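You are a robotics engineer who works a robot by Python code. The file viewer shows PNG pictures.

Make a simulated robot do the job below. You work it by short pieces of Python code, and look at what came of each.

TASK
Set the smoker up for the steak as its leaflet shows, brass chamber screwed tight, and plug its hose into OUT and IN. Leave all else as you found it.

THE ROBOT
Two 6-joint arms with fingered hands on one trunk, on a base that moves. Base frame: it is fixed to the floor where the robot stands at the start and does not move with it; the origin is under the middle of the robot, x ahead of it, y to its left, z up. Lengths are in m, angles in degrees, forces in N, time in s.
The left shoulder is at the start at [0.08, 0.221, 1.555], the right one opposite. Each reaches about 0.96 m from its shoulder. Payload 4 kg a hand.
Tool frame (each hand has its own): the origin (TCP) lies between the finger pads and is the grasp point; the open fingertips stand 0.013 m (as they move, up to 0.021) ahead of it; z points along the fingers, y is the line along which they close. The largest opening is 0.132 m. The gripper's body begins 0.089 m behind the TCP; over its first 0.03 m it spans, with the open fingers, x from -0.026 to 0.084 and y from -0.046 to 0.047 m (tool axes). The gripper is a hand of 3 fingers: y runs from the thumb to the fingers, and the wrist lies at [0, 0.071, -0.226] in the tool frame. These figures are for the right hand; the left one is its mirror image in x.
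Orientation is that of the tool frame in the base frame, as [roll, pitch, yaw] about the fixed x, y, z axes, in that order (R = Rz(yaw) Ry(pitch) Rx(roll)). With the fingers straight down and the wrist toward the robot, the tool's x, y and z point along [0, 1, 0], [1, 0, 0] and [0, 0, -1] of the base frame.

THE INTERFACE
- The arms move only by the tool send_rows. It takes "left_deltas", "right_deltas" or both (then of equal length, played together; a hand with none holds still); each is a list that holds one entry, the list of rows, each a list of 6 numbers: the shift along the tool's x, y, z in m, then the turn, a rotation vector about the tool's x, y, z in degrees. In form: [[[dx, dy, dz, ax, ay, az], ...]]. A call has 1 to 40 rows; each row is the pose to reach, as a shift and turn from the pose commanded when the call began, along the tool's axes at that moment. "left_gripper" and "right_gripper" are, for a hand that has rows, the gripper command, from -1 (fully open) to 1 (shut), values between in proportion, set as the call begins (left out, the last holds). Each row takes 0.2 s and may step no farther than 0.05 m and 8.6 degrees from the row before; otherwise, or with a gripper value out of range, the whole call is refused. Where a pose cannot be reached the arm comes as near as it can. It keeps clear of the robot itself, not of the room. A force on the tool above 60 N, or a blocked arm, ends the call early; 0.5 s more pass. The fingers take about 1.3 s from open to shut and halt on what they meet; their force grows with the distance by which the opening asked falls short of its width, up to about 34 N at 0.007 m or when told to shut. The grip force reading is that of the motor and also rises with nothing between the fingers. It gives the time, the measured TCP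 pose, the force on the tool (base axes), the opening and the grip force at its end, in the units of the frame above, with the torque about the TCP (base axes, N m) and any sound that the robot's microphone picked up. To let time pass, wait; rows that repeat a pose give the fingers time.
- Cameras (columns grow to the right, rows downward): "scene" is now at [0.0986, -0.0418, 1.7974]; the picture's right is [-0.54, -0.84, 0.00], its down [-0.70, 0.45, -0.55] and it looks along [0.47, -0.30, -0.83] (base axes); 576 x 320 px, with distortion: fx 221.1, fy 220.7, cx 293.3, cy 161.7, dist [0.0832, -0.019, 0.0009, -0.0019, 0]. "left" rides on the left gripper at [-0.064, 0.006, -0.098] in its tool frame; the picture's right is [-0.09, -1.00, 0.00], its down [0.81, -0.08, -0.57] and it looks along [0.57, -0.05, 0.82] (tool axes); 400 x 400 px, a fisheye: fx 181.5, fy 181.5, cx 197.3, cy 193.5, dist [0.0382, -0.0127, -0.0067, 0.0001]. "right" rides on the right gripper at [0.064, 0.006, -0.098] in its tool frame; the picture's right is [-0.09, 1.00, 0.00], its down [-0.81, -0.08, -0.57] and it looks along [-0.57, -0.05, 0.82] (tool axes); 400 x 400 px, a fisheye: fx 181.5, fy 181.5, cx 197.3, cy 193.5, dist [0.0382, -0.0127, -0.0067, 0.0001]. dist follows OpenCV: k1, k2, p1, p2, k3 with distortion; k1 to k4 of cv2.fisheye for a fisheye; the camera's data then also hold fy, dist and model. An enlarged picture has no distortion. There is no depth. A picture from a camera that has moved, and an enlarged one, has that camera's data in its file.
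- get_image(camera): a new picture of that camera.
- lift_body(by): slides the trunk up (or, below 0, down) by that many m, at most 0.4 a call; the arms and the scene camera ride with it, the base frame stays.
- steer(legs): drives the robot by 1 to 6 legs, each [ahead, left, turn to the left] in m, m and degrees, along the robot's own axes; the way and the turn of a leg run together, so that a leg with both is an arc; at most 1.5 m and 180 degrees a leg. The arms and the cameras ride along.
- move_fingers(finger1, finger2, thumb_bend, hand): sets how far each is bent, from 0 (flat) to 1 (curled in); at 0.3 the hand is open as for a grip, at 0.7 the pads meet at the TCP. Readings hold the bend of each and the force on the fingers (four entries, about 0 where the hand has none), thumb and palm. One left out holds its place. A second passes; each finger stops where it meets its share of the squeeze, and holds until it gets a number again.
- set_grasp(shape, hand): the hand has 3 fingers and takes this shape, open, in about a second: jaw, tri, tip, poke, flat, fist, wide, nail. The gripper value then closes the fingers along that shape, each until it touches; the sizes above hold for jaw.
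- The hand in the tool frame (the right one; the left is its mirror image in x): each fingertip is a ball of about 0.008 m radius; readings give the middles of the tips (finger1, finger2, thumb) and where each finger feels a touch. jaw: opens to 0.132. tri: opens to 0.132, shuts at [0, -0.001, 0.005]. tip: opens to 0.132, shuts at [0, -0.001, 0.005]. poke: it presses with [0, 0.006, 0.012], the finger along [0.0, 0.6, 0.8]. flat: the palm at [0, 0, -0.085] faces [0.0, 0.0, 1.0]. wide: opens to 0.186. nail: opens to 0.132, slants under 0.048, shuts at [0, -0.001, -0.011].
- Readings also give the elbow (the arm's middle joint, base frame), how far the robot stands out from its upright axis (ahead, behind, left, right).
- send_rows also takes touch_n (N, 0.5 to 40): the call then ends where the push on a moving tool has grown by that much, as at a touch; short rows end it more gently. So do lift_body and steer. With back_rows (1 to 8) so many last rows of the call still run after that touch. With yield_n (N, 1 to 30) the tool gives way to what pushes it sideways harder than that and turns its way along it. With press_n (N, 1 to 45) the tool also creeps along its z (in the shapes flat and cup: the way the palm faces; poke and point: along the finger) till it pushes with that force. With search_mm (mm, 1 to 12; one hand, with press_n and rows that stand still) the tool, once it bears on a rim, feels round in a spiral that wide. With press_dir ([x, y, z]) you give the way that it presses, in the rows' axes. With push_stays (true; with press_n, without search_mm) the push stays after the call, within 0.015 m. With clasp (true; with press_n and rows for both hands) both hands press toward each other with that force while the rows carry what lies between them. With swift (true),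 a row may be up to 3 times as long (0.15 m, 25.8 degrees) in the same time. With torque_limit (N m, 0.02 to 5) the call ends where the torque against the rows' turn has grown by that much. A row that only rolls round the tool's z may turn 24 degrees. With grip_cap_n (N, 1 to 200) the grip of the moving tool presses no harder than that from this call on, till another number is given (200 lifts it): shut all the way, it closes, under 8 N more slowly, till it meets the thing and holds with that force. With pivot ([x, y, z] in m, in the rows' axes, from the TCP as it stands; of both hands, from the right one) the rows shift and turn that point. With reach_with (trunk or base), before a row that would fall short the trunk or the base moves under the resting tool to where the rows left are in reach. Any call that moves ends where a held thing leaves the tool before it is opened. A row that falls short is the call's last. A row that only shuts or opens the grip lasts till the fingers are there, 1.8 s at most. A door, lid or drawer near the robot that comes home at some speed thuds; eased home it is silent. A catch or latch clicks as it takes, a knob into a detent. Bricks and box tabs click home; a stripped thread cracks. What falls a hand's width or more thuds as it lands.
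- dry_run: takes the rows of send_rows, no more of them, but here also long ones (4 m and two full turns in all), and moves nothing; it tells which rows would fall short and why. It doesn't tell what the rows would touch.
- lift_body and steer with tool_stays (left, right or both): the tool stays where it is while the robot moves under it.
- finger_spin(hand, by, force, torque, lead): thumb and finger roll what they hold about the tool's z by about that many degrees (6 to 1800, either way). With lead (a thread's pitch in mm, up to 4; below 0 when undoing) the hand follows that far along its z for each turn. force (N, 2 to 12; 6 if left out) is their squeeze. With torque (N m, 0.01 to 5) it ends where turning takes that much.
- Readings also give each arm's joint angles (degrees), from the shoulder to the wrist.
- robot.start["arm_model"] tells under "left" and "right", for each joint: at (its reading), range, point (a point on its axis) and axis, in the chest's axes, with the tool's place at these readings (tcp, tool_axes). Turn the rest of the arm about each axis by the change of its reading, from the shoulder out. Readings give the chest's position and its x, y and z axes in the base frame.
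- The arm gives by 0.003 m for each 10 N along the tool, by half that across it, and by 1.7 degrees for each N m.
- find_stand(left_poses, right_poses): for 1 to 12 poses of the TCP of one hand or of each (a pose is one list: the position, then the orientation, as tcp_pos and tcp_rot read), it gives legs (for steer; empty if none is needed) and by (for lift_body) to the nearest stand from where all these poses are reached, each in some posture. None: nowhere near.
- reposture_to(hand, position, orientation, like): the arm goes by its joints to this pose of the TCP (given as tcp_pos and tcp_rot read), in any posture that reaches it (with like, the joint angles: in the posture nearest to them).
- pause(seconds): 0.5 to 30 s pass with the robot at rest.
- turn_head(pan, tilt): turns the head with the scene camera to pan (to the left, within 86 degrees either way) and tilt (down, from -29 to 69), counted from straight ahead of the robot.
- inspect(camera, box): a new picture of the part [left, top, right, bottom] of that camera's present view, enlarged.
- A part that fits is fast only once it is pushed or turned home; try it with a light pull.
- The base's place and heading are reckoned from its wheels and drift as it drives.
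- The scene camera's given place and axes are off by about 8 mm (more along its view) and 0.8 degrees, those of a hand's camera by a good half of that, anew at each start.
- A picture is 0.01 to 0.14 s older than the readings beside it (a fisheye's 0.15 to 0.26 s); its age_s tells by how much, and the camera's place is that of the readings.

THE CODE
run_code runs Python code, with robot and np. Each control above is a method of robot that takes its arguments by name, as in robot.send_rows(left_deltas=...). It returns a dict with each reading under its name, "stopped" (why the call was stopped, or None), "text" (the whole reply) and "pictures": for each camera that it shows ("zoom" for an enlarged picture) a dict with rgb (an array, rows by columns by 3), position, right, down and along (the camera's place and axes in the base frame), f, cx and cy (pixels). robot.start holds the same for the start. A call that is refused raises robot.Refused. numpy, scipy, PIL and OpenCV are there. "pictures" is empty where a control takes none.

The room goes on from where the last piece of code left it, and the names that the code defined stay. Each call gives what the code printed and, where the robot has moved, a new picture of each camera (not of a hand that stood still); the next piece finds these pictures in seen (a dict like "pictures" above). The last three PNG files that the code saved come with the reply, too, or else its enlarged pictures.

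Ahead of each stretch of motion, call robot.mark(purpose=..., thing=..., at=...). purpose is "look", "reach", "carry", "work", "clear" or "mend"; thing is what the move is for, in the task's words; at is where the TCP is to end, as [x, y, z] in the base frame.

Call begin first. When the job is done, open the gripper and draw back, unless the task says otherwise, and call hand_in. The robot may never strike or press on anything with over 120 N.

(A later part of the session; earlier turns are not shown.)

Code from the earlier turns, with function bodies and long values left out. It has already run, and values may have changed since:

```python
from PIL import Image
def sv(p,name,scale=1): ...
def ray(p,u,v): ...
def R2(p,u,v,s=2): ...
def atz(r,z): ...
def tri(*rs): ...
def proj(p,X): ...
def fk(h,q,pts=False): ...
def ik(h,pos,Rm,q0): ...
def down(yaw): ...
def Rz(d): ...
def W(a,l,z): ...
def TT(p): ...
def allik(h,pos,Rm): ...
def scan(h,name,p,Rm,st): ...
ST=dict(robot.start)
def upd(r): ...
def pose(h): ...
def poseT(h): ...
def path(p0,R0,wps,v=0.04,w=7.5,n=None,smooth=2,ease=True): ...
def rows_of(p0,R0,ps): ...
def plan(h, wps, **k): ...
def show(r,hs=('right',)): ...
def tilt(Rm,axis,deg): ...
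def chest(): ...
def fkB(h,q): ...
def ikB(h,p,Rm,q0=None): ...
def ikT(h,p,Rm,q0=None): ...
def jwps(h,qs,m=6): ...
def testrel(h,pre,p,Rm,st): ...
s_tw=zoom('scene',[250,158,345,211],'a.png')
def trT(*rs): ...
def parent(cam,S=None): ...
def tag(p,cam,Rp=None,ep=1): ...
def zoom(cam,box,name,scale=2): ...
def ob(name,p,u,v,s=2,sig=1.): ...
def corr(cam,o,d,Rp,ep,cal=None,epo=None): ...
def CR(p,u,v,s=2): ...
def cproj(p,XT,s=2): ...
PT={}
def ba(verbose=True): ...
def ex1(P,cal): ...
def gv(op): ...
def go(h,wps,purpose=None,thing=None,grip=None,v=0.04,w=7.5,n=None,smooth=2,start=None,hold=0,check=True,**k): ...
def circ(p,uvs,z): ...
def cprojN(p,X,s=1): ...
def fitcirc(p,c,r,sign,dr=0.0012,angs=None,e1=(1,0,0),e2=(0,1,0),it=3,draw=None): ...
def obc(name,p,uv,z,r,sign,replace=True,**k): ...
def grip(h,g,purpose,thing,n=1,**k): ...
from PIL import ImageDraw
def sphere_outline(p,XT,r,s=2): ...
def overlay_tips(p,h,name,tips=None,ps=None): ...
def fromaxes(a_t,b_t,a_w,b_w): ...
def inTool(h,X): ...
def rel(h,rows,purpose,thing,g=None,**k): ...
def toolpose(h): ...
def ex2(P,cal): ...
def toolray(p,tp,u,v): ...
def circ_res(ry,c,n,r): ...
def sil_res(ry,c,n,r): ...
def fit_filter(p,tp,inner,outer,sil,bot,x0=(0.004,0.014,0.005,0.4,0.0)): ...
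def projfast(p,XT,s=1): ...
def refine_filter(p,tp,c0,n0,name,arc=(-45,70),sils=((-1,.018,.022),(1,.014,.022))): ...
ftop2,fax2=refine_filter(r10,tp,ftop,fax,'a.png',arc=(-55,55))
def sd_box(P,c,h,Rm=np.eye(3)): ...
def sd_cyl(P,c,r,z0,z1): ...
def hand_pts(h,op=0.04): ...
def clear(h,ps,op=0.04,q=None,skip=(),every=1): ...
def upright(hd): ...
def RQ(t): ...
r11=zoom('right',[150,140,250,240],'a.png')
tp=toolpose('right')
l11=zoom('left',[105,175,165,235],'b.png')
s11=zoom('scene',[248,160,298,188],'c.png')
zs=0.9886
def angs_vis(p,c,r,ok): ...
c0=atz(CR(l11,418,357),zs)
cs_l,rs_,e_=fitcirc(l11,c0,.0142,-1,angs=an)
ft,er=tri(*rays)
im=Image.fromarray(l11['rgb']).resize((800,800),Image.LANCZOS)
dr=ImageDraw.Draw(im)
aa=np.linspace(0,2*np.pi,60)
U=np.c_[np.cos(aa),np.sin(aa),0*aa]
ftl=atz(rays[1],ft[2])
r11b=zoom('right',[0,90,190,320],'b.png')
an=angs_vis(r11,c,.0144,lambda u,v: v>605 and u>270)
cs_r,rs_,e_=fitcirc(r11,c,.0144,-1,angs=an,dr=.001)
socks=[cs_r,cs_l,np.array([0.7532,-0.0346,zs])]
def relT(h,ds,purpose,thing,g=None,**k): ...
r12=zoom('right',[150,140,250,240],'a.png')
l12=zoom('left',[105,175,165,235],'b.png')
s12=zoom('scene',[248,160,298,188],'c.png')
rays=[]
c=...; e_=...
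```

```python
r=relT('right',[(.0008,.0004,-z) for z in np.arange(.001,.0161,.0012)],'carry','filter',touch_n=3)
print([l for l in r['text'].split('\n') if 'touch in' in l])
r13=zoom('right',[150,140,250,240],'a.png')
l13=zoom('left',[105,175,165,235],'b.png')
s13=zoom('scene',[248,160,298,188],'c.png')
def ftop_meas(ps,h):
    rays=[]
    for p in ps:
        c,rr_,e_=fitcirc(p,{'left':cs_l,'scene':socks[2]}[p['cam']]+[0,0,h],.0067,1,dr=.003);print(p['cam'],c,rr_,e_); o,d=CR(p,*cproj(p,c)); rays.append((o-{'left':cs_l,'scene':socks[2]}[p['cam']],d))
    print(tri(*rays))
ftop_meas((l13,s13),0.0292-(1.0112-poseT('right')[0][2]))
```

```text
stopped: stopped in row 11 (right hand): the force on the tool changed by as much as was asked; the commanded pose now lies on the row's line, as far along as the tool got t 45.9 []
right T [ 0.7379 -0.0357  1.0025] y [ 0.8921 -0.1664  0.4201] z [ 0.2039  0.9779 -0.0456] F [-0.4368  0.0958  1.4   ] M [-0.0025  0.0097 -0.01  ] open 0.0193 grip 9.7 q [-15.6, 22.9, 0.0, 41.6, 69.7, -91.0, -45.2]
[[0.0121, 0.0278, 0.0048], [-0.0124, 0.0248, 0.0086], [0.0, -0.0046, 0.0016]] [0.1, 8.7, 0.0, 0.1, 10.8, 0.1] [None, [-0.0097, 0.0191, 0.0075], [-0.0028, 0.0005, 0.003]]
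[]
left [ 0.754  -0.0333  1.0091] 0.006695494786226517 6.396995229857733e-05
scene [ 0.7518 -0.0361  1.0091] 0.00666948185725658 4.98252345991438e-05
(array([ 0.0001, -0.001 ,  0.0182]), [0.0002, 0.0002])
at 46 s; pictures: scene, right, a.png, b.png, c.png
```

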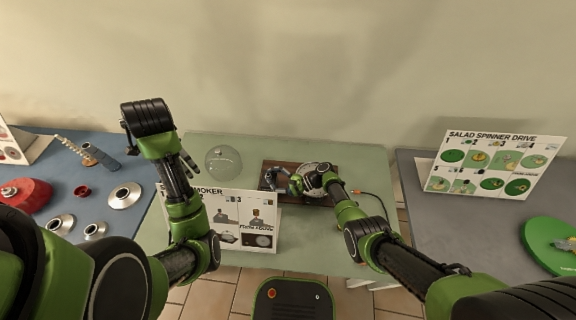

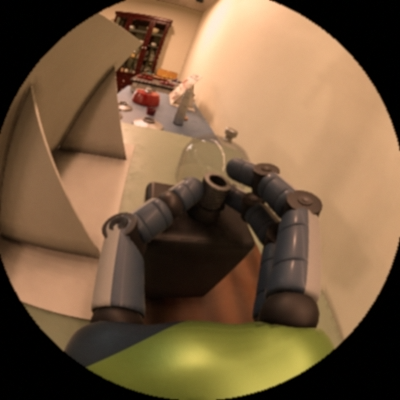

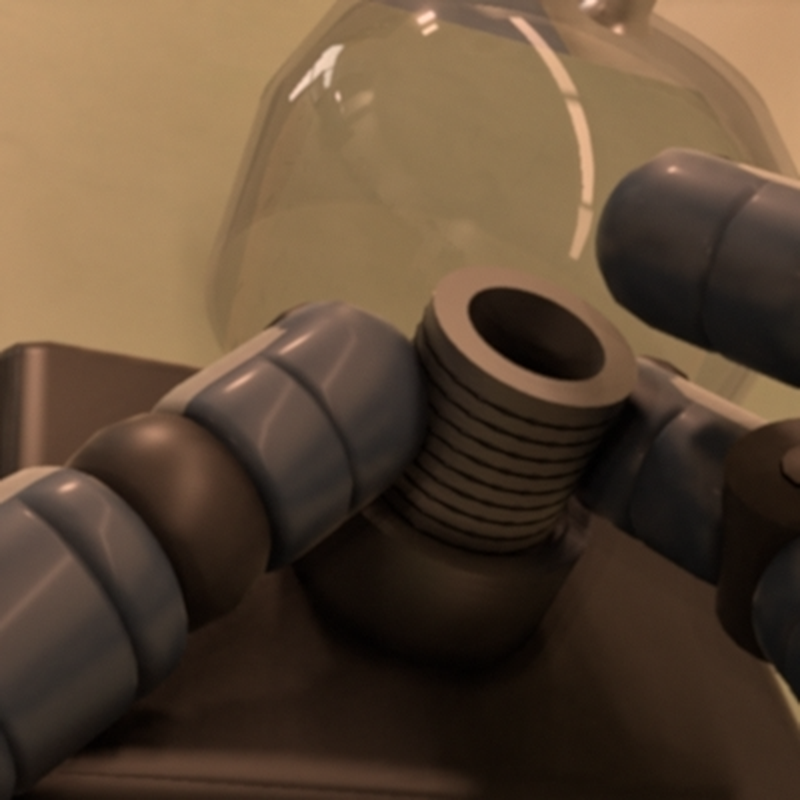

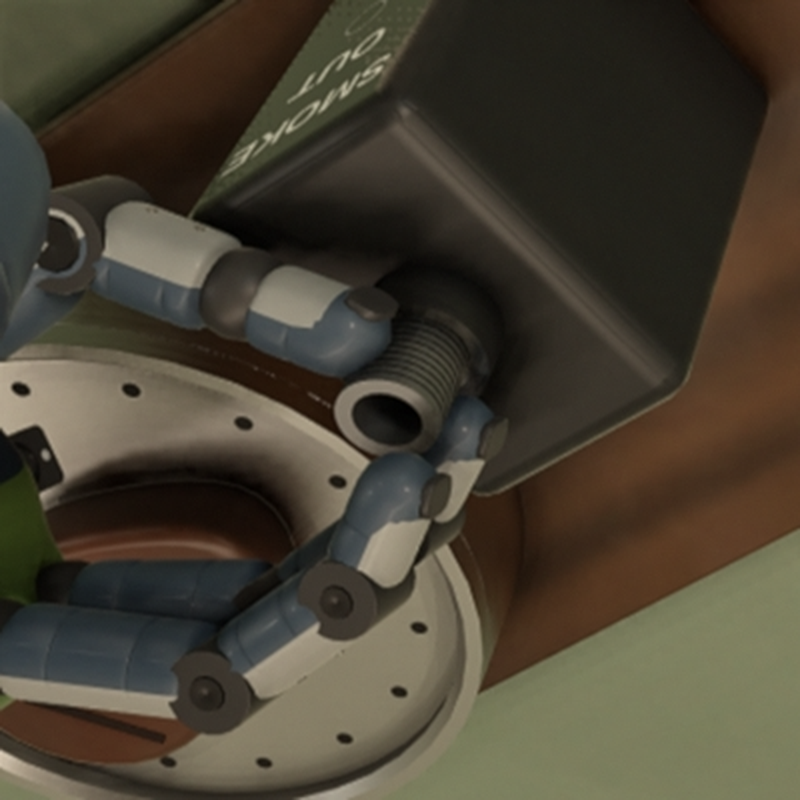

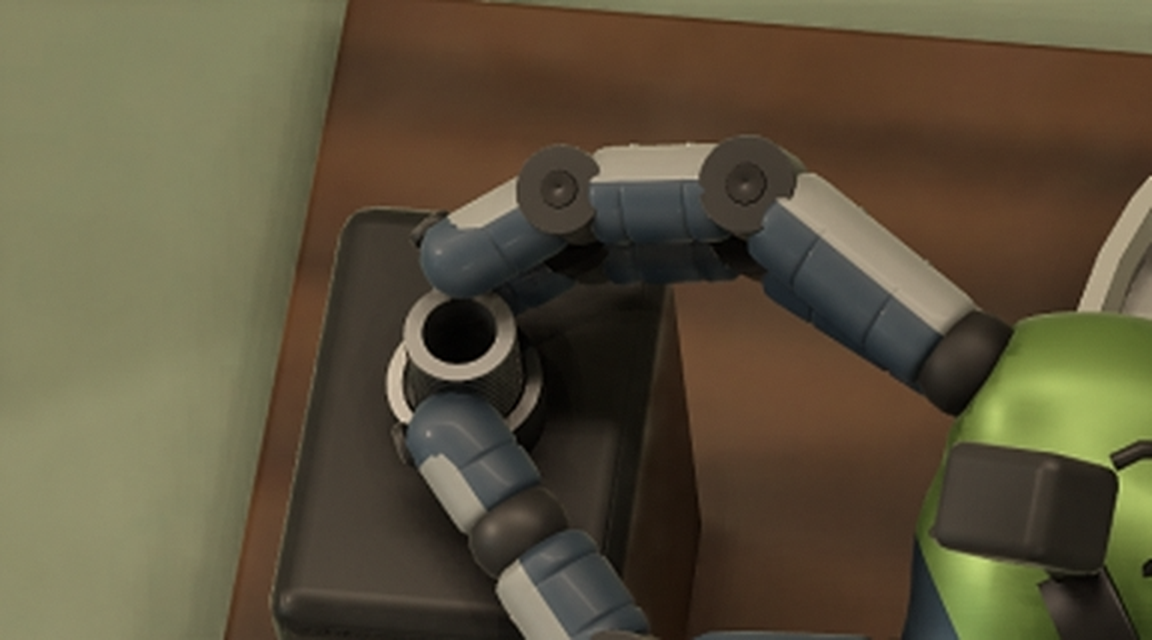

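```python
robot.mark(purpose='clear',thing='filter',at=ST['right_tcp_pos'])
r=robot.move_fingers(finger2=0.54,thumb_bend=0.66,hand='right');show(r);print(ST['right_fingertips'],ST['right_finger forces'],r.get('right_touch'),ST['right_bend'])
print([l for l in r['text'].split('\n') if 'sound' in l or 'heard' in l])
r14=zoom('right',[150,140,250,240],'a.png')
l14=zoom('left',[105,175,165,235],'b.png')
s14=zoom('scene',[248,160,298,188],'c.png')
```

```text
stopped: None t 47.3 []
right T [ 0.7374 -0.0366  1.0025] y [ 0.8934 -0.1678  0.4167] z [ 0.206   0.9774 -0.0482] F [-1.0886 -0.9975  1.6   ] M [-0.0343  0.1357  0.    ] open 0.0316 grip 0.7 q [-15.6, 22.8, 0.0, 41.7, 69.7, -91.1, -45.0]
[[0.0121, 0.0278, 0.0048], [-0.0119, 0.0331, 0.0076], [-0.0008, -0.0175, 0.0057]] [0.1, 0.1, 0.1, 0.1, 1.7, 0.1] [None, None, [-0.009, -0.0337, -0.0207]] [0.58, 0.54, 0.67]
[]
at 47 s; pictures: scene, right, a.png, b.png, c.png
```

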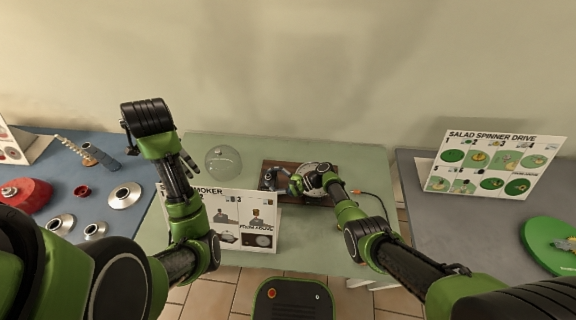

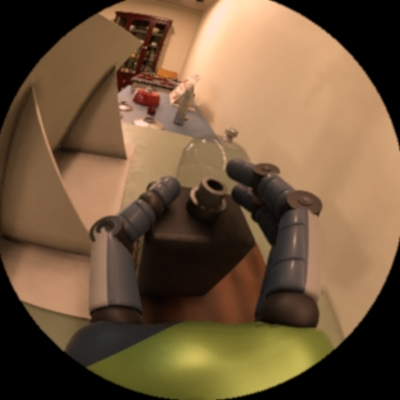

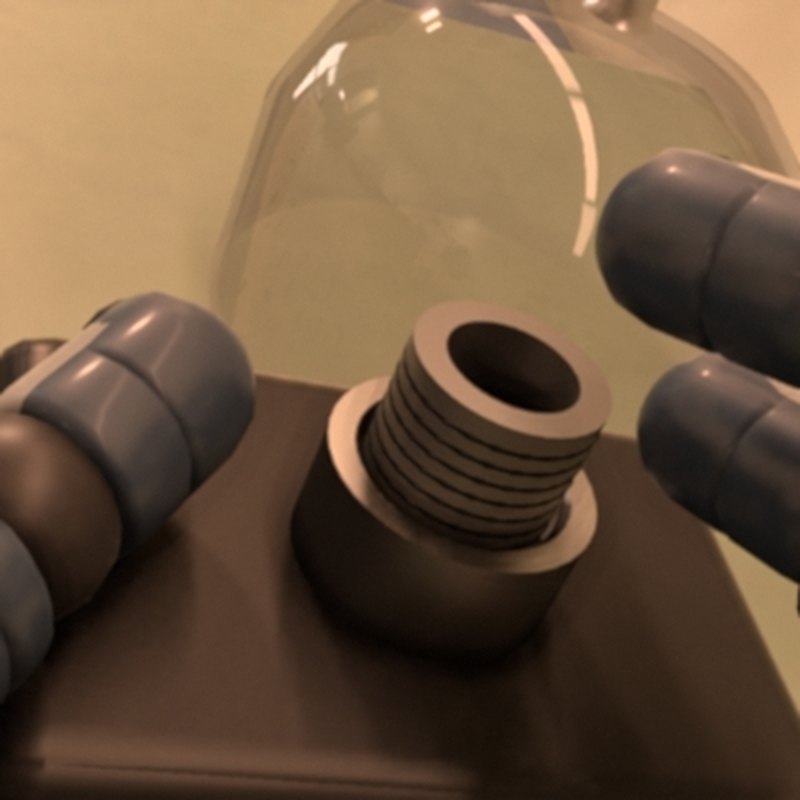

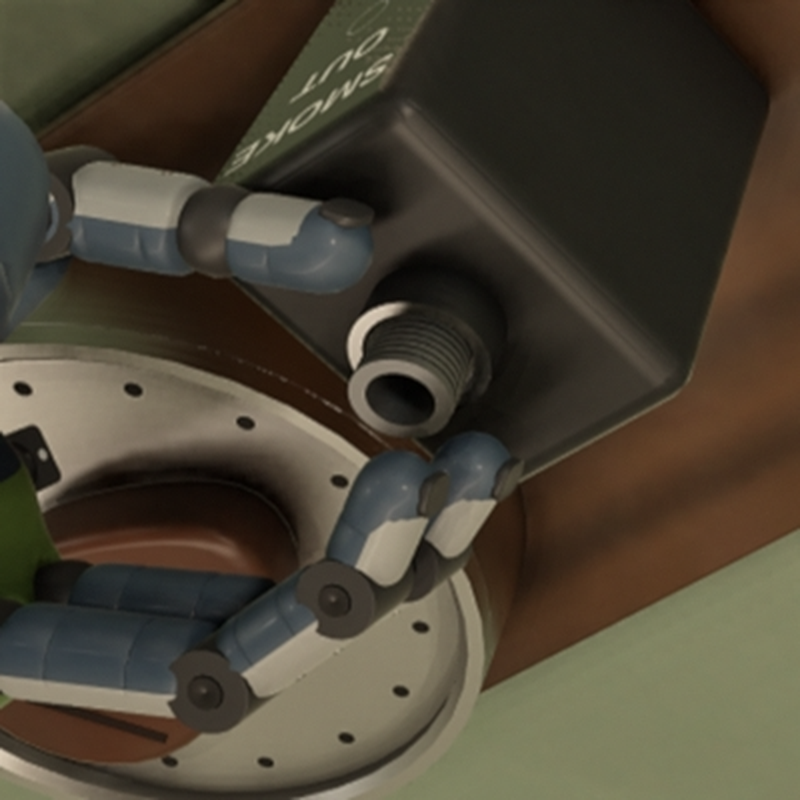

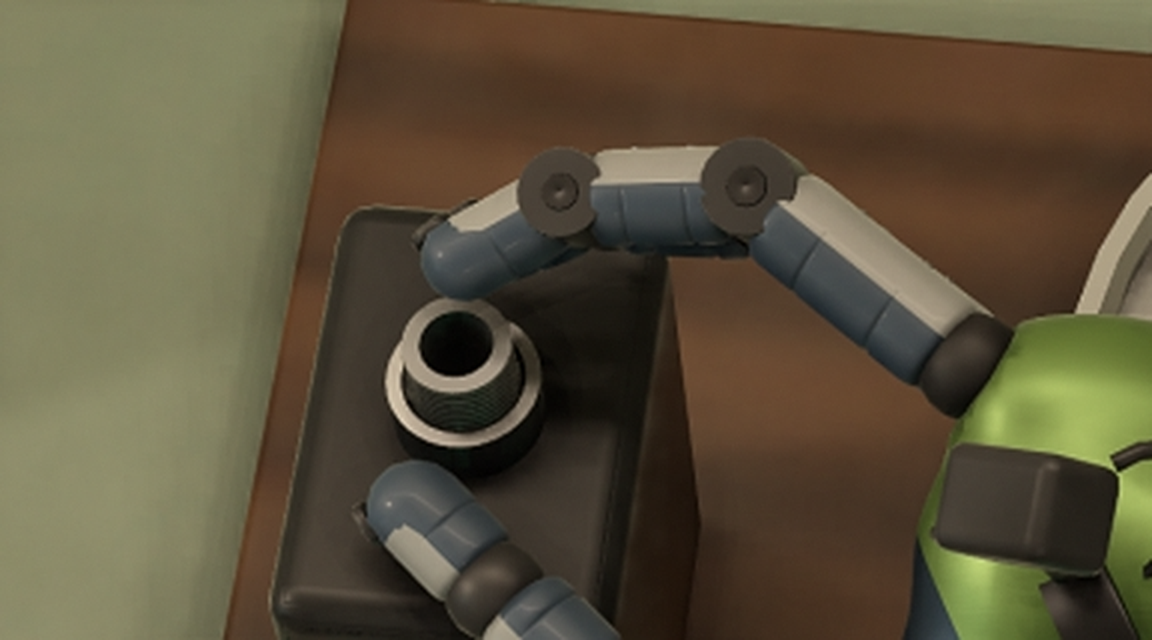

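```python
ftop_meas((l14,s14),0.014)
print('rib',[atz(CR(r11b,*uv),.843) for uv in[(283,478),(72,480),(320,367),(222,349),(0,608),(250,577)]])
o,d=CR(r11b,140,265);o2=atz(CR(r11b,283,478),.843);print('rib top',o+d*(o2[1]-o[1])/d[1])
lo=zoom('left',[115,160,155,200],'a.png')
Rc=down(165); pc=PT['ch'].copy()
p0,R0=poseT('right'); q0=np.array(ST['right_joint angles']); ph=np.r_[pc[:2],0.925]-0.001*Rc[:,1]; q1,er=ikT('right',ph,Rc,[-20,-10,0,100,-30,-70,-130]);print(q1,er)
wps=[(p0+[0,-0.012,0.02],R0),((0.725,-0.13,1.04),RQ(.2)),((0.68,-0.25,1.02),RQ(.55)),((0.625,-0.345,0.965),RQ(.9)),(ph,Rc)]
ps=path(p0,R0,wps);print(len(ps));clear('right',ps,every=3,op=.065)
```

```text
left [ 0.7542 -0.0333  1.0026] 0.006754292092333015 5.386944021985168e-05
scene [ 0.7525 -0.0349  1.0026] 0.00667878707658245 1.8959650223586595e-05
(array([ 0.    , -0.    ,  0.0128]), [0.0001, 0.0001])
rib [array([ 0.6568, -0.0044,  0.843 ]), array([ 0.492 , -0.0069,  0.843 ]), array([0.6622, 0.2547, 0.843 ]), array([0.488 , 0.2519, 0.843 ]), array([ 0.5238, -0.0896,  0.843 ]), array([ 0.655 , -0.0924,  0.843 ])]
rib top [ 0.6035 -0.0044  1.0456]
[ -12.5728  -18.8463    0.      108.922   -21.3251  -55.4492 -145.4342] 8.60149445881465e-11
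27
0 [ 0.737 -0.047  1.017] [-14  20  49  69 -94 -42] 0.0 {'leaflet': (0.044, 18), 'tower': (0.02, 8)}
3 [ 0.73  -0.097  1.033] [ -9  15  64  57 -99 -51] 0.0 {'tower': (0.034, 8)}
6 [ 0.72  -0.144  1.038] [  -5   12   74   45 -101  -65] 0.0 {}
9 [ 0.705 -0.184  1.031] [  -2   10   81   34 -102  -81] 0.0 {}
12 [ 0.689 -0.225  1.024] [  0   6  90  25 -99 -98] 0.0 {}
15 [ 0.673 -0.262  1.013] [   1    2   98   16  -94 -114] 0.0 {}
18 [ 0.655 -0.294  0.995] [  -1   -3  104    6  -88 -127] 0.0 {}
21 [ 0.637 -0.325  0.977] [  -3   -9  110   -2  -78 -139] 0.0 {}
24 [ 0.621 -0.35   0.948] [  -8  -16  112  -12  -63 -147] 0.0 {}
26 [ 0.616 -0.358  0.925] [ -13  -19  109  -21  -55 -145] 0.0 {'chamber': (0.034, 0)}
at 47 s; pictures: a.png
```

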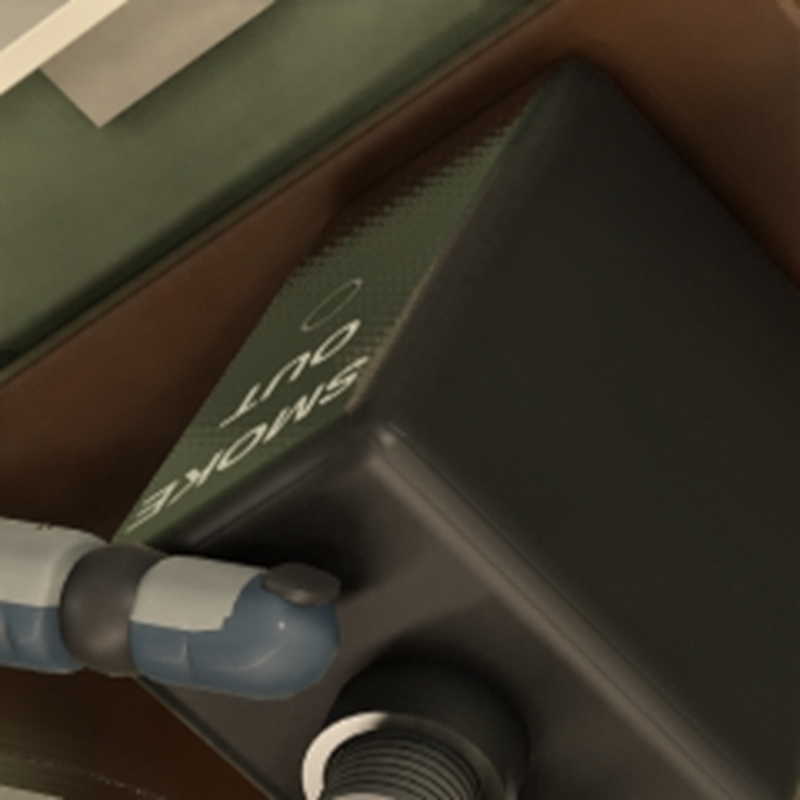

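```python
r=go('right',[(p0+[0,-0.004,0.018],R0),(p0+[-0.005,-0.045,0.032],R0)],'clear','filter',n=4)
wps=[((0.72,-0.14,1.038),RQ(.2)),((0.68,-0.25,1.02),RQ(.55)),((0.625,-0.345,0.965),RQ(.9)),(ph-[0,0,0.005],Rc)]
r=go('right',wps,'reach','brass chamber',grip=gv(0.068))
print(ST['right_fingertips'],ST['right_shape'])
r15=zoom('right',[140,95,260,215],'a.png');tp=toolpose('right')
c,rr_,e_=fitcirc(r15,PT['ch'],.0219,-1,dr=.003);print(c,rr_,e_,tp[1].T@(c-tp[0]))
```

```text
stopped: None t 48.7 []
right T [ 0.733  -0.0803  1.0331] y [ 0.8923 -0.1659  0.4199] z [ 0.2043  0.9777 -0.0478] F [0.1191 0.7522 0.    ] M [0.   0.   0.03] open 0.0305 grip 0.0 q [-10.5, 15.7, 0.0, 58.4, 68.5, -99.0, -37.8]
stopped: None t 55.4 []
right T [ 0.617 -0.357  0.92 ] y [-0.9668  0.2554  0.    ] z [ 0.0004  0.0017 -1.    ] F [ 0.1927  0.4614 -0.2   ] M [ 0.0218 -0.0048 -0.01  ] open 0.0679 grip 0.1 q [-12.9, -19.0, 0.0, 108.2, -21.6, -54.6, -144.8]
[[0.0121, 0.0409, 0.0051], [-0.0127, 0.0415, 0.0065], [0.0001, -0.0428, 0.0038]] tip
[ 0.6152 -0.3567  0.8827] 0.02203182669144131 1.7573846388178188e-05 [-0.0013  0.0031  0.0376]
at 55 s; pictures: scene, right, a.png
```

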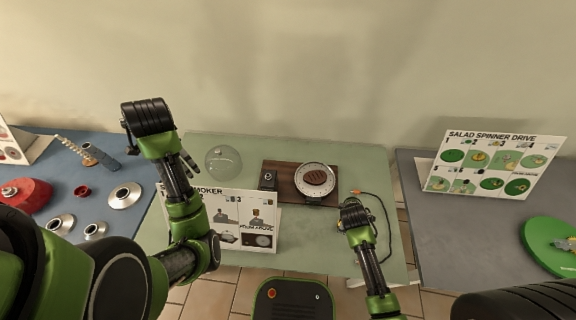

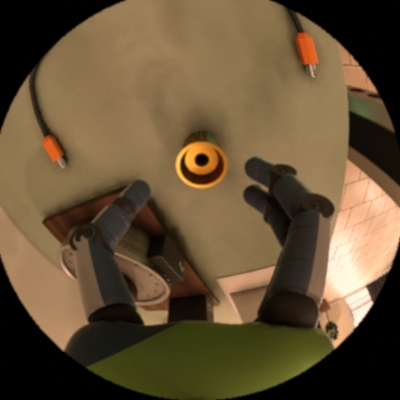

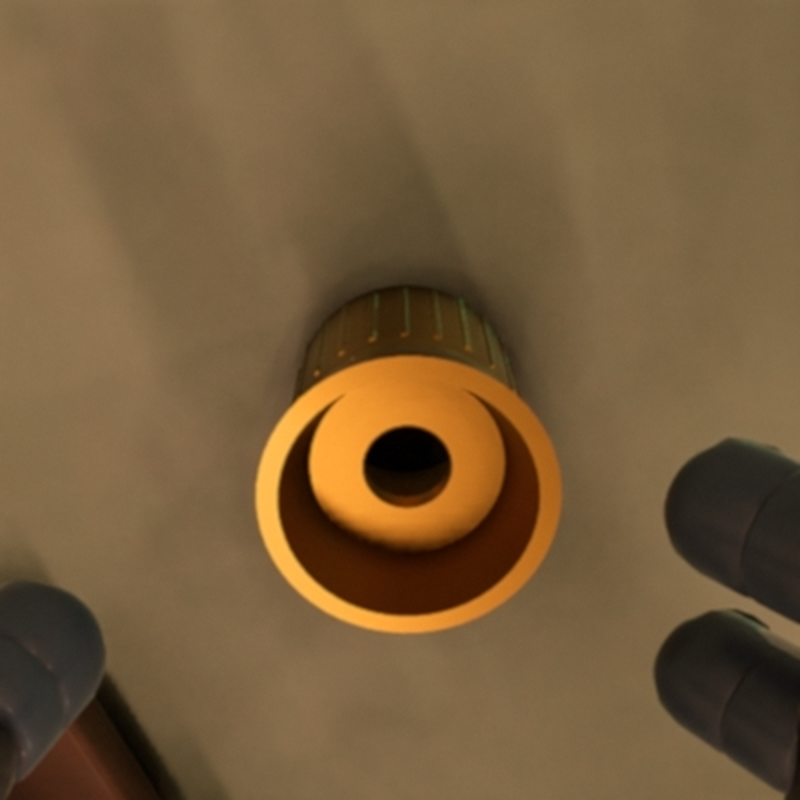

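```python
ob('ch',r15,*cproj(r15,c))
r15a=zoom('right',[280,20,345,85],'b.png'); r15b=zoom('right',[25,120,85,180],'c.png')
r=rel('right',[(-.0013*f,.0027*f,z) for f,z in[(.5,.012),(1,.028),(1,.043),(1,.052),(1,.056)]],'reach','brass chamber')
r=grip('right',1,'reach','brass chamber',n=2,grip_cap_n=16)
print(r.get('right_touch'))
r16=zoom('right',[130,130,270,270],'a.png')
```

```text
stopped: None t 56.8 []
right T [ 0.6136 -0.3563  0.8638] y [-0.9668  0.2554  0.0017] z [-0.0012  0.0021 -1.    ] F [ 0.5595 -0.5805  0.    ] M [-0.0097 -0.0025 -0.01  ] open 0.0679 grip 0.1 q [-13.4, -17.5, 0.0, 97.6, -24.9, -46.4, -139.6]
[[0.0121, 0.0409, 0.0051], [-0.0127, 0.0415, 0.0065], [0.0001, -0.0428, 0.0038]] [0.0, 0.0, 0.0, 0.0, 0.0, 0.0] None
stopped: None t 59.0 []
right T [ 0.6137 -0.3562  0.8636] y [-0.9668  0.2554  0.    ] z [ 0.0004  0.0017 -1.    ] F [-0.2663 -0.1705  1.    ] M [ 0.0315 -0.0023 -0.01  ] open 0.0302 grip 15.6 q [-13.4, -17.5, 0.0, 97.6, -24.9, -46.4, -139.6]
[[0.0115, 0.0246, 0.0045], [-0.0118, 0.0214, 0.0053], [0.0003, -0.023, 0.0036]] [7.3, 7.8, 0.0, 0.1, 14.5, 0.1]
[[0.0102, 0.0192, 0.0055], [-0.0089, 0.0176, 0.0057], [0.0007, -0.0162, 0.0037]]
at 59 s; pictures: scene, right, b.png, c.png, a.png
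```

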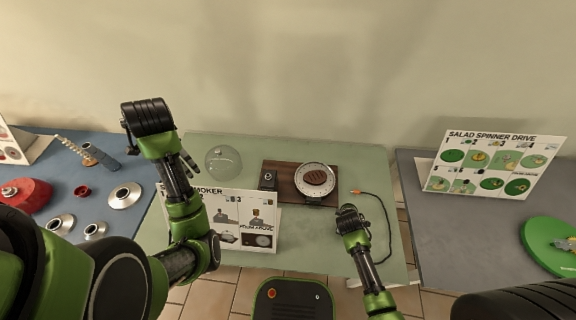

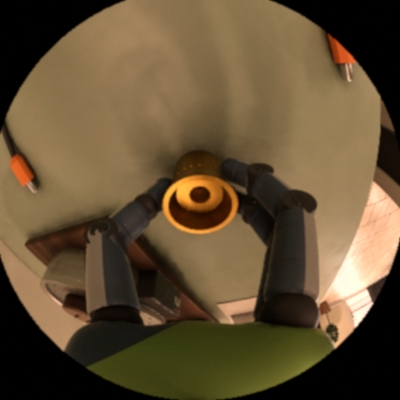

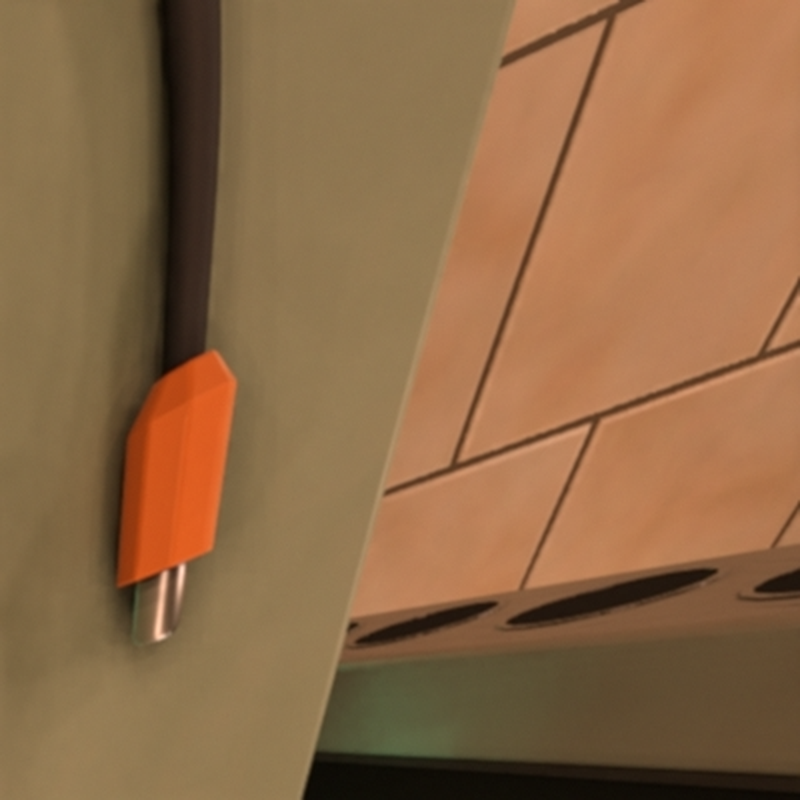

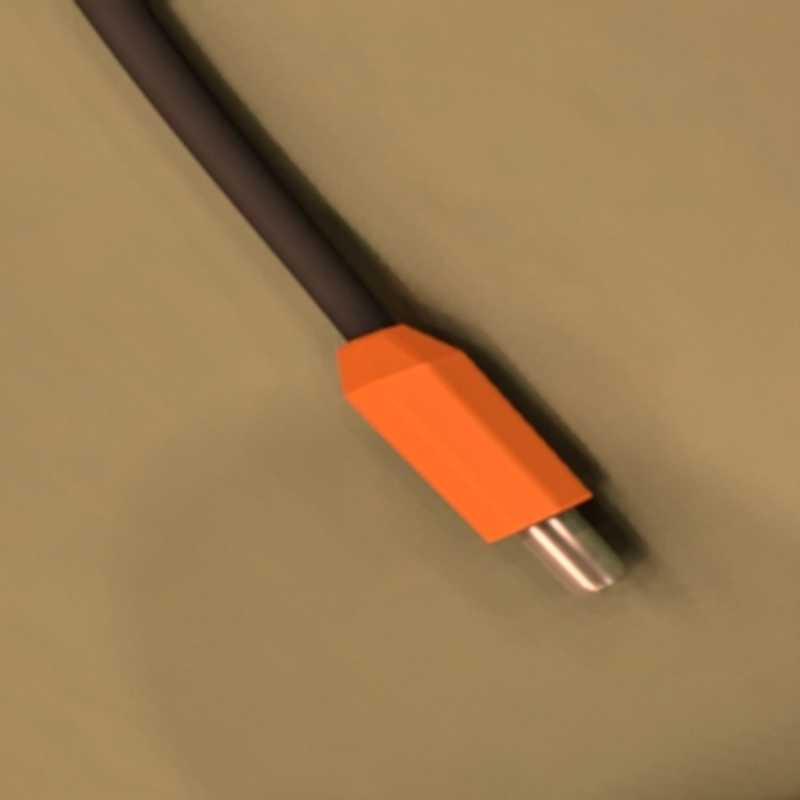

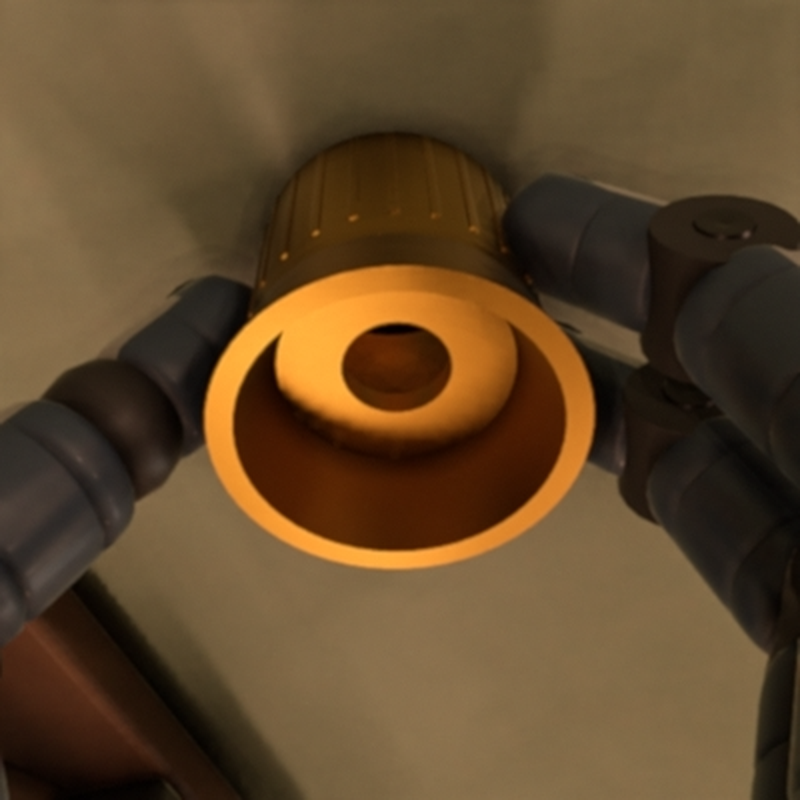

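```python
tp=toolpose('right');c,rr_,e_=fitcirc(r16,PT['ch'],.0219,-1,dr=.003);ch_t=tp[1].T@(c-tp[0]);print(c,rr_,e_,ch_t)
Rk=down(180); p0,R0=poseT('right'); ph=np.array([0.7535,-0.0335,1.035])-Rk@np.r_[ch_t[:2],0]
wps=[(p0+[0,0,0.06],R0),((0.65,-0.31,0.98),down(168)),((0.745,-0.14,1.045),down(177)),(ph+[0,-0.01,0.008],Rk),(ph,Rk)]
ps=path(p0,R0,wps);print(len(ps));clear('right',ps,every=3)
r=go('right',wps,'carry','brass chamber')
print(ST['right_fingertips'],ST['right_finger forces'])
r17=zoom('right',[130,110,270,250],'a.png');tp=toolpose('right')
l17=zoom('left',[100,175,165,240],'b.png')
s17=zoom('scene',[243,155,298,188],'c.png')
```

```text
[ 0.6137 -0.3559  0.8827] 0.022286833432580127 0.00013684410957598425 [-0.001   0.0014 -0.0181]
14
0 [ 0.614 -0.356  0.884] [ -13  -18  101  -23  -49 -142] 0.0 {'table': (0.03, 0), 'chamber': (-0.004, 8)}
3 [ 0.642 -0.319  0.967] [ -19  -14  112  -22  -64 -145] 0.0 {}
6 [ 0.69  -0.238  1.007] [ -27   -2  107  -23  -73 -144] 0.0 {}
9 [ 0.736 -0.151  1.039] [ -34   11   97  -24  -76 -143] 0.0 {'leaflet': (0.046, 6)}
12 [ 0.754 -0.052  1.042] [ -42   22   82  -27  -74 -137] 0.0 {'leaflet': (0.042, 2)}
13 [ 0.755 -0.034  1.035] [ -43   24   78  -27  -72 -135] 0.0 {'leaflet': (0.045, 2), 'tower': (0.049, 0)}
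stopped: None t 62.5 []
right T [ 0.7572 -0.0341  1.0335] y [-1.      0.0035  0.0017] z [-0.0018 -0.0052 -1.    ] F [-0.0491  0.1939 -1.2   ] M [0.0412 0.0001 0.02  ] open 0.0302 grip 16.3 q [-43.1, 24.3, 0.0, 77.4, -27.8, -72.6, -135.1]
[[0.0115, 0.0246, 0.0045], [-0.0118, 0.0214, 0.0053], [0.0003, -0.023, 0.0036]] [8.2, 7.6, 0.0, 0.0, 15.2, 0.0]
at 63 s; pictures: scene, right, a.png, b.png, c.png
```

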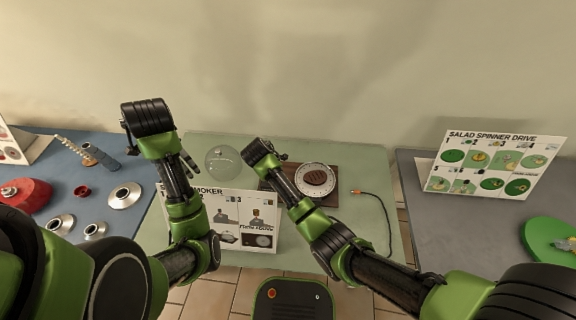

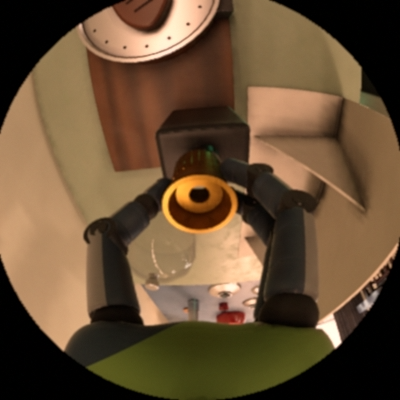

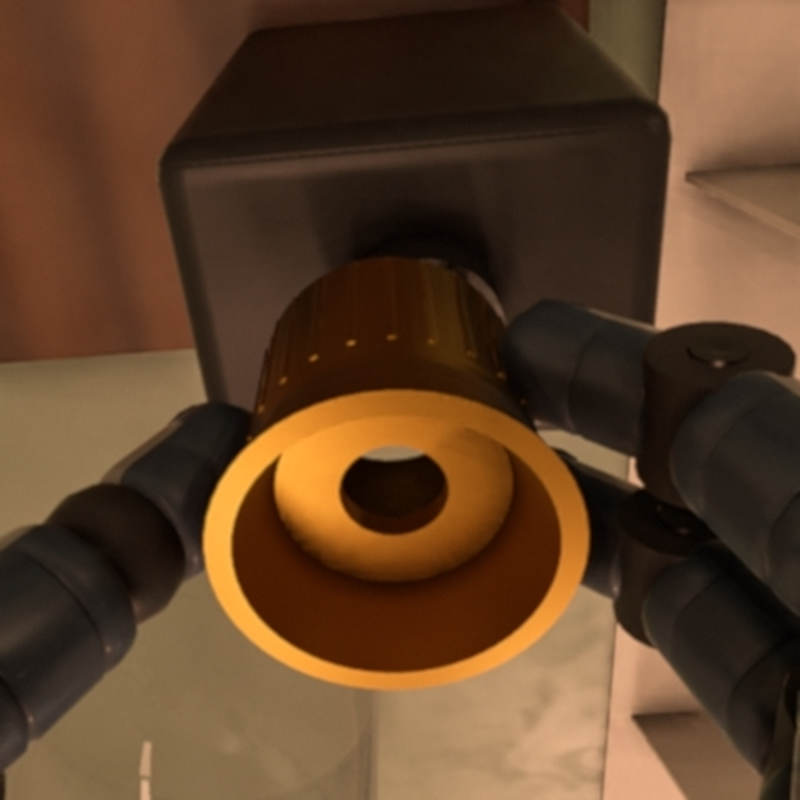

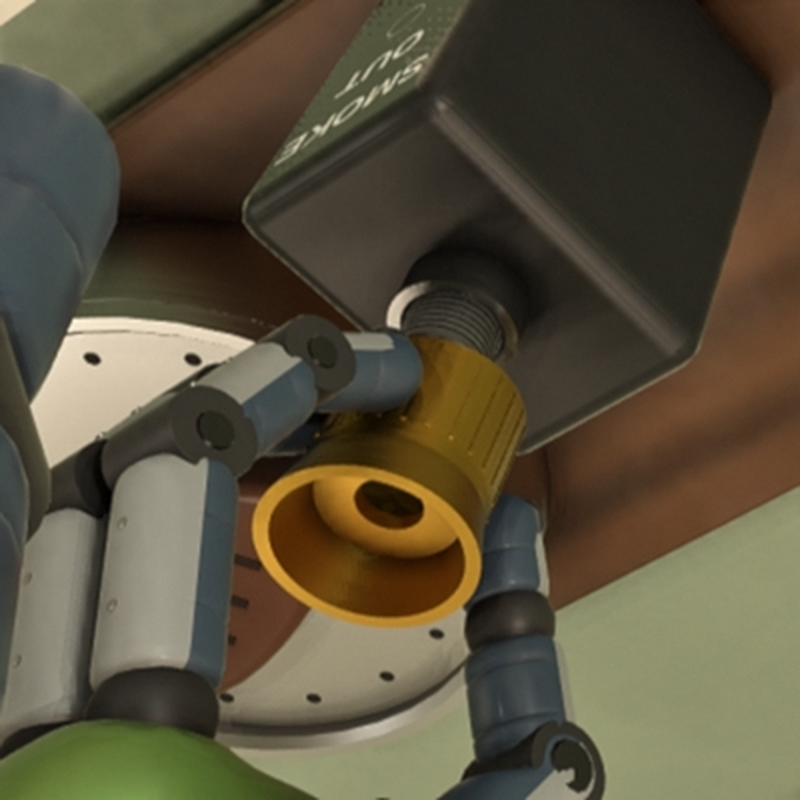

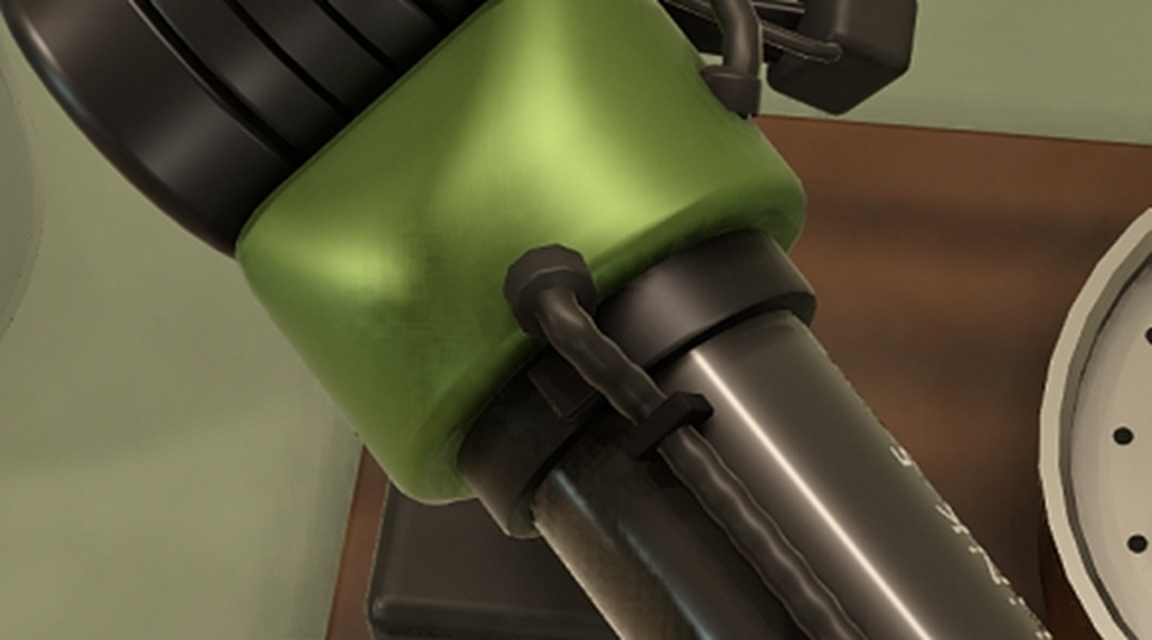

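```python
zr=tp[0][2]+0.0185
for z in(zr-.002,zr,zr+.002):
    c,rr_,e_=fitcirc(l17,atz(CR(l17,368,546),z),.0219,-1,dr=.0015);print('left',c,rr_,e_,c-cs_l)
    c,rr_,e_=fitcirc(r17,atz(CR(r17,397,520),z),.0219,-1,dr=.002);print('right',c,rr_,e_)
print('tower top edges, right cam',[atz(CR(r17,*uv),.970) for uv in[(161,175),(206,395),(669,125),(657,315),(200,150),(600,105)]])
print('tower top edges, scene',[atz(CR(s14,*uv),.970) for uv in[(337,235),(274,590),(400,207),(640,225)]])
print('ring',[atz(CR(r17,*uv),zs) for uv in[(508,315),(490,283),(450,259)]])
```

```text
left [ 0.7593 -0.0373  1.0516] 0.022213836727310744 0.00020238243438850181 [ 0.0047 -0.0031  0.063 ]
right [ 0.7577 -0.0377  1.0516] 0.02259496250917984 0.0006215995336946063
left [ 0.7581 -0.0351  1.0536] 0.02185639399797691 0.00012825771268628466 [ 0.0034 -0.0009  0.065 ]
right [ 0.7562 -0.0382  1.0536] 0.021655833942025852 0.00039187472946673046
left [ 0.7573 -0.0332  1.0556] 0.021918522065161587 9.29918059304792e-05 [0.0027 0.001  0.067 ]
right [ 0.756  -0.0406  1.0556] 0.021676794406497907 0.0004483626285589626
tower top edges, right cam [array([ 0.7962, -0.0568,  0.97  ]), array([ 0.7975, -0.0119,  0.97  ]), array([ 0.7068, -0.0566,  0.97  ]), array([ 0.7064, -0.021 ,  0.97  ]), array([ 0.7884, -0.0604,  0.97  ]), array([ 0.7187, -0.0611,  0.97  ])]
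tower top edges, scene [array([ 0.7914, -0.0032,  0.97  ]), array([ 0.7166, -0.0034,  0.97  ]), array([ 0.7985, -0.0142,  0.97  ]), array([ 0.7983, -0.0603,  0.97  ])]
ring [array([ 0.7369, -0.0324,  0.9886]), array([ 0.7398, -0.0385,  0.9886]), array([ 0.7463, -0.0434,  0.9886])]
at 63 s; pictures: none, as the robot has not moved
```

```python
r=relT('right',[(-.003,.0015,-.003),(-.0038,.0018,-.007),(-.0038,.0018,-.011),(-.0038,.0018,-.015),(-.0038,.0018,-.019)],'carry','brass chamber',touch_n=3)
r18=zoom('right',[130,110,270,250],'a.png');tp=toolpose('right')
l18=zoom('left',[100,175,165,240],'b.png')
print(tp[0])
for z in tp[0][2]+np.array([.0185,.0205,.0225]):
    c,rr_,e_=fitcirc(l18,np.r_[cs_l[:2],z],.0219,-1,dr=.002,it=4);print('left',c,rr_,e_,c-cs_l)
```

```text
stopped: None t 63.9 []
right T [ 0.7539 -0.0334  1.0156] y [-1.      0.0035  0.0017] z [-0.0018 -0.0052 -1.    ] F [-1.2136  0.3118  0.3   ] M [-0.0123  0.0485  0.01  ] open 0.0302 grip 16.3 q [-43.4, 23.8, 0.0, 75.1, -28.4, -70.3, -133.4]
[[0.0115, 0.0246, 0.0045], [-0.0118, 0.0214, 0.0053], [0.0003, -0.023, 0.0036]] [8.7, 7.7, 0.1, 0.0, 15.6, 0.0] [[0.0103, 0.0185, 0.0052], [-0.0092, 0.0167, 0.0045], [0.0014, -0.0174, 0.0039]]
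[ 0.7546 -0.0328  1.0178]
left [ 0.7563 -0.037   1.0363] 0.022460471809311214 0.00012668090057503523 [ 0.0016 -0.0028  0.0477]
left [ 0.7554 -0.0351  1.0383] 0.02232271250427592 0.00010764255206532555 [ 0.0007 -0.0009  0.0497]
left [ 0.7544 -0.0332  1.0403] 0.022140476405102104 0.00013696656453485861 [-0.0002  0.001   0.0517]
at 64 s; pictures: scene, right, a.png, b.png
```

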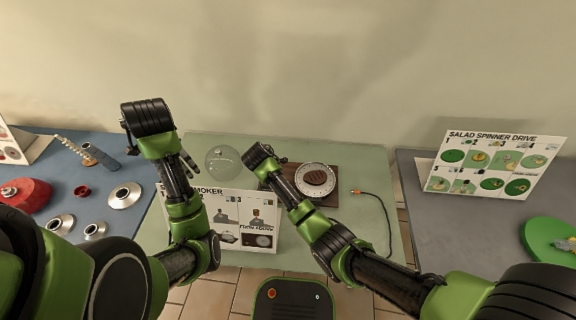

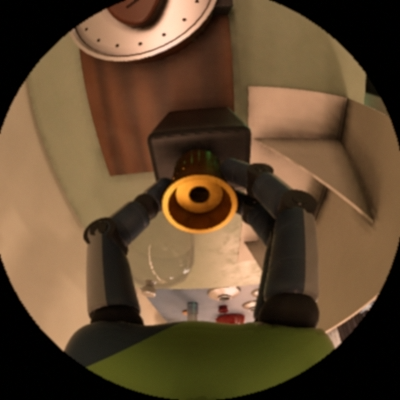

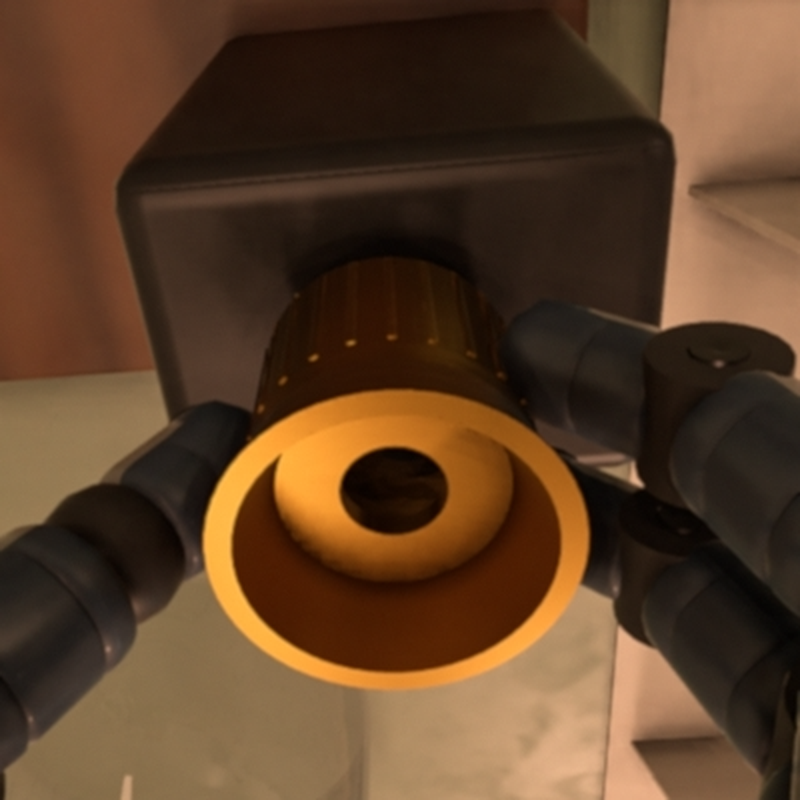

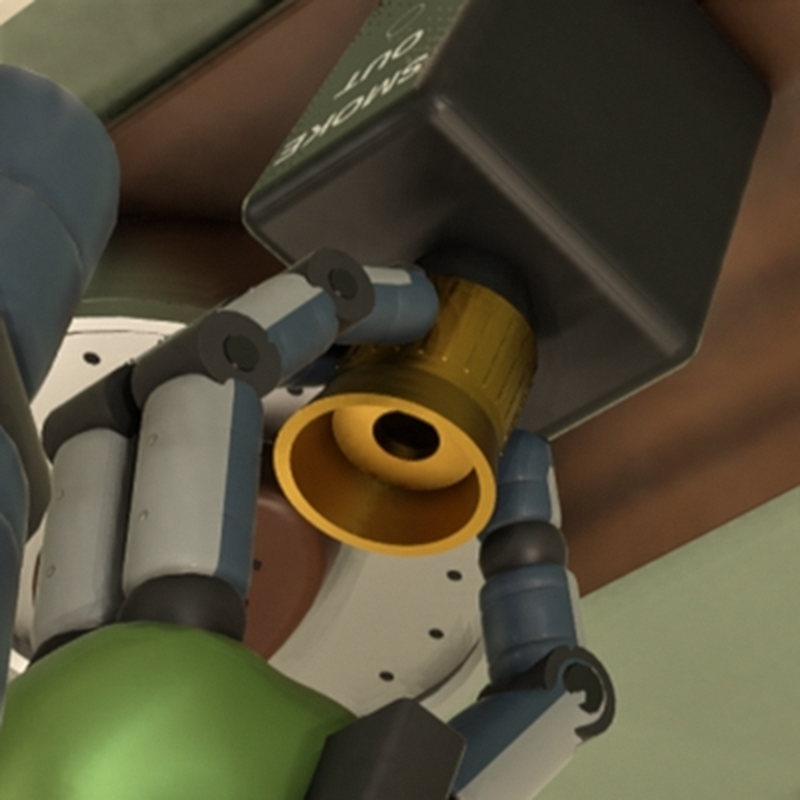

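```python
def rimz(p,z0,sign=-1):
    best=None
    for z in z0+np.arange(-.004,.0041,.002):
        c,rr_,e_=fitcirc(p,np.r_[cs_l[:2],z],.0219,-1,dr=.002,it=3)
        o,d=CR(p,*cproj(p,c)); s=((cs_l[:2]-o[:2])@d[:2])/(d[:2]@d[:2]); X=o+d*s
        if best is None or e_<best[0]: best=(e_,X-cs_l,rr_)
    return best
r=relT('right',[(-.0004,.0003,-z) for z in [.003,.005]+list(np.arange(.0065,.024,.0013))],'carry','brass chamber',touch_n=4)
r19=zoom('right',[130,110,270,250],'a.png');tp=toolpose('right');print(tp[0])
l19=zoom('left',[100,175,165,240],'b.png'); print(rimz(l19,tp[0][2]+.021))
```

```text
stopped: stopped in row 3 (right hand): the force on the tool changed by as much as was asked; the commanded pose now lies on the row's line, as far along as the tool got t 65.0 []
right T [ 0.7537 -0.0333  1.0155] y [-1.      0.0035  0.0035] z [-0.0035 -0.0052 -1.    ] F [0.8725 0.2208 1.    ] M [ 0.034 -0.012 -0.04 ] open 0.0302 grip 16.1 q [-43.4, 23.8, 0.0, 75.2, -28.3, -70.3, -133.5]
[[0.0117, 0.0225, 0.0047], [-0.0118, 0.0214, 0.0053], [0.0003, -0.023, 0.0036]] [9.0, 7.9, 0.1, 0.1, 16.8, 0.1] [[0.01, 0.0177, 0.0048], [-0.0087, 0.0172, 0.0054], [0.001, -0.0172, 0.004]]
[ 0.7543 -0.0327  1.0176]
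(8.507885712503299e-05, array([0.0013, 0.0006, 0.05  ]), np.float64(0.022329245096382715))
at 65 s; pictures: scene, a.png, b.png
```

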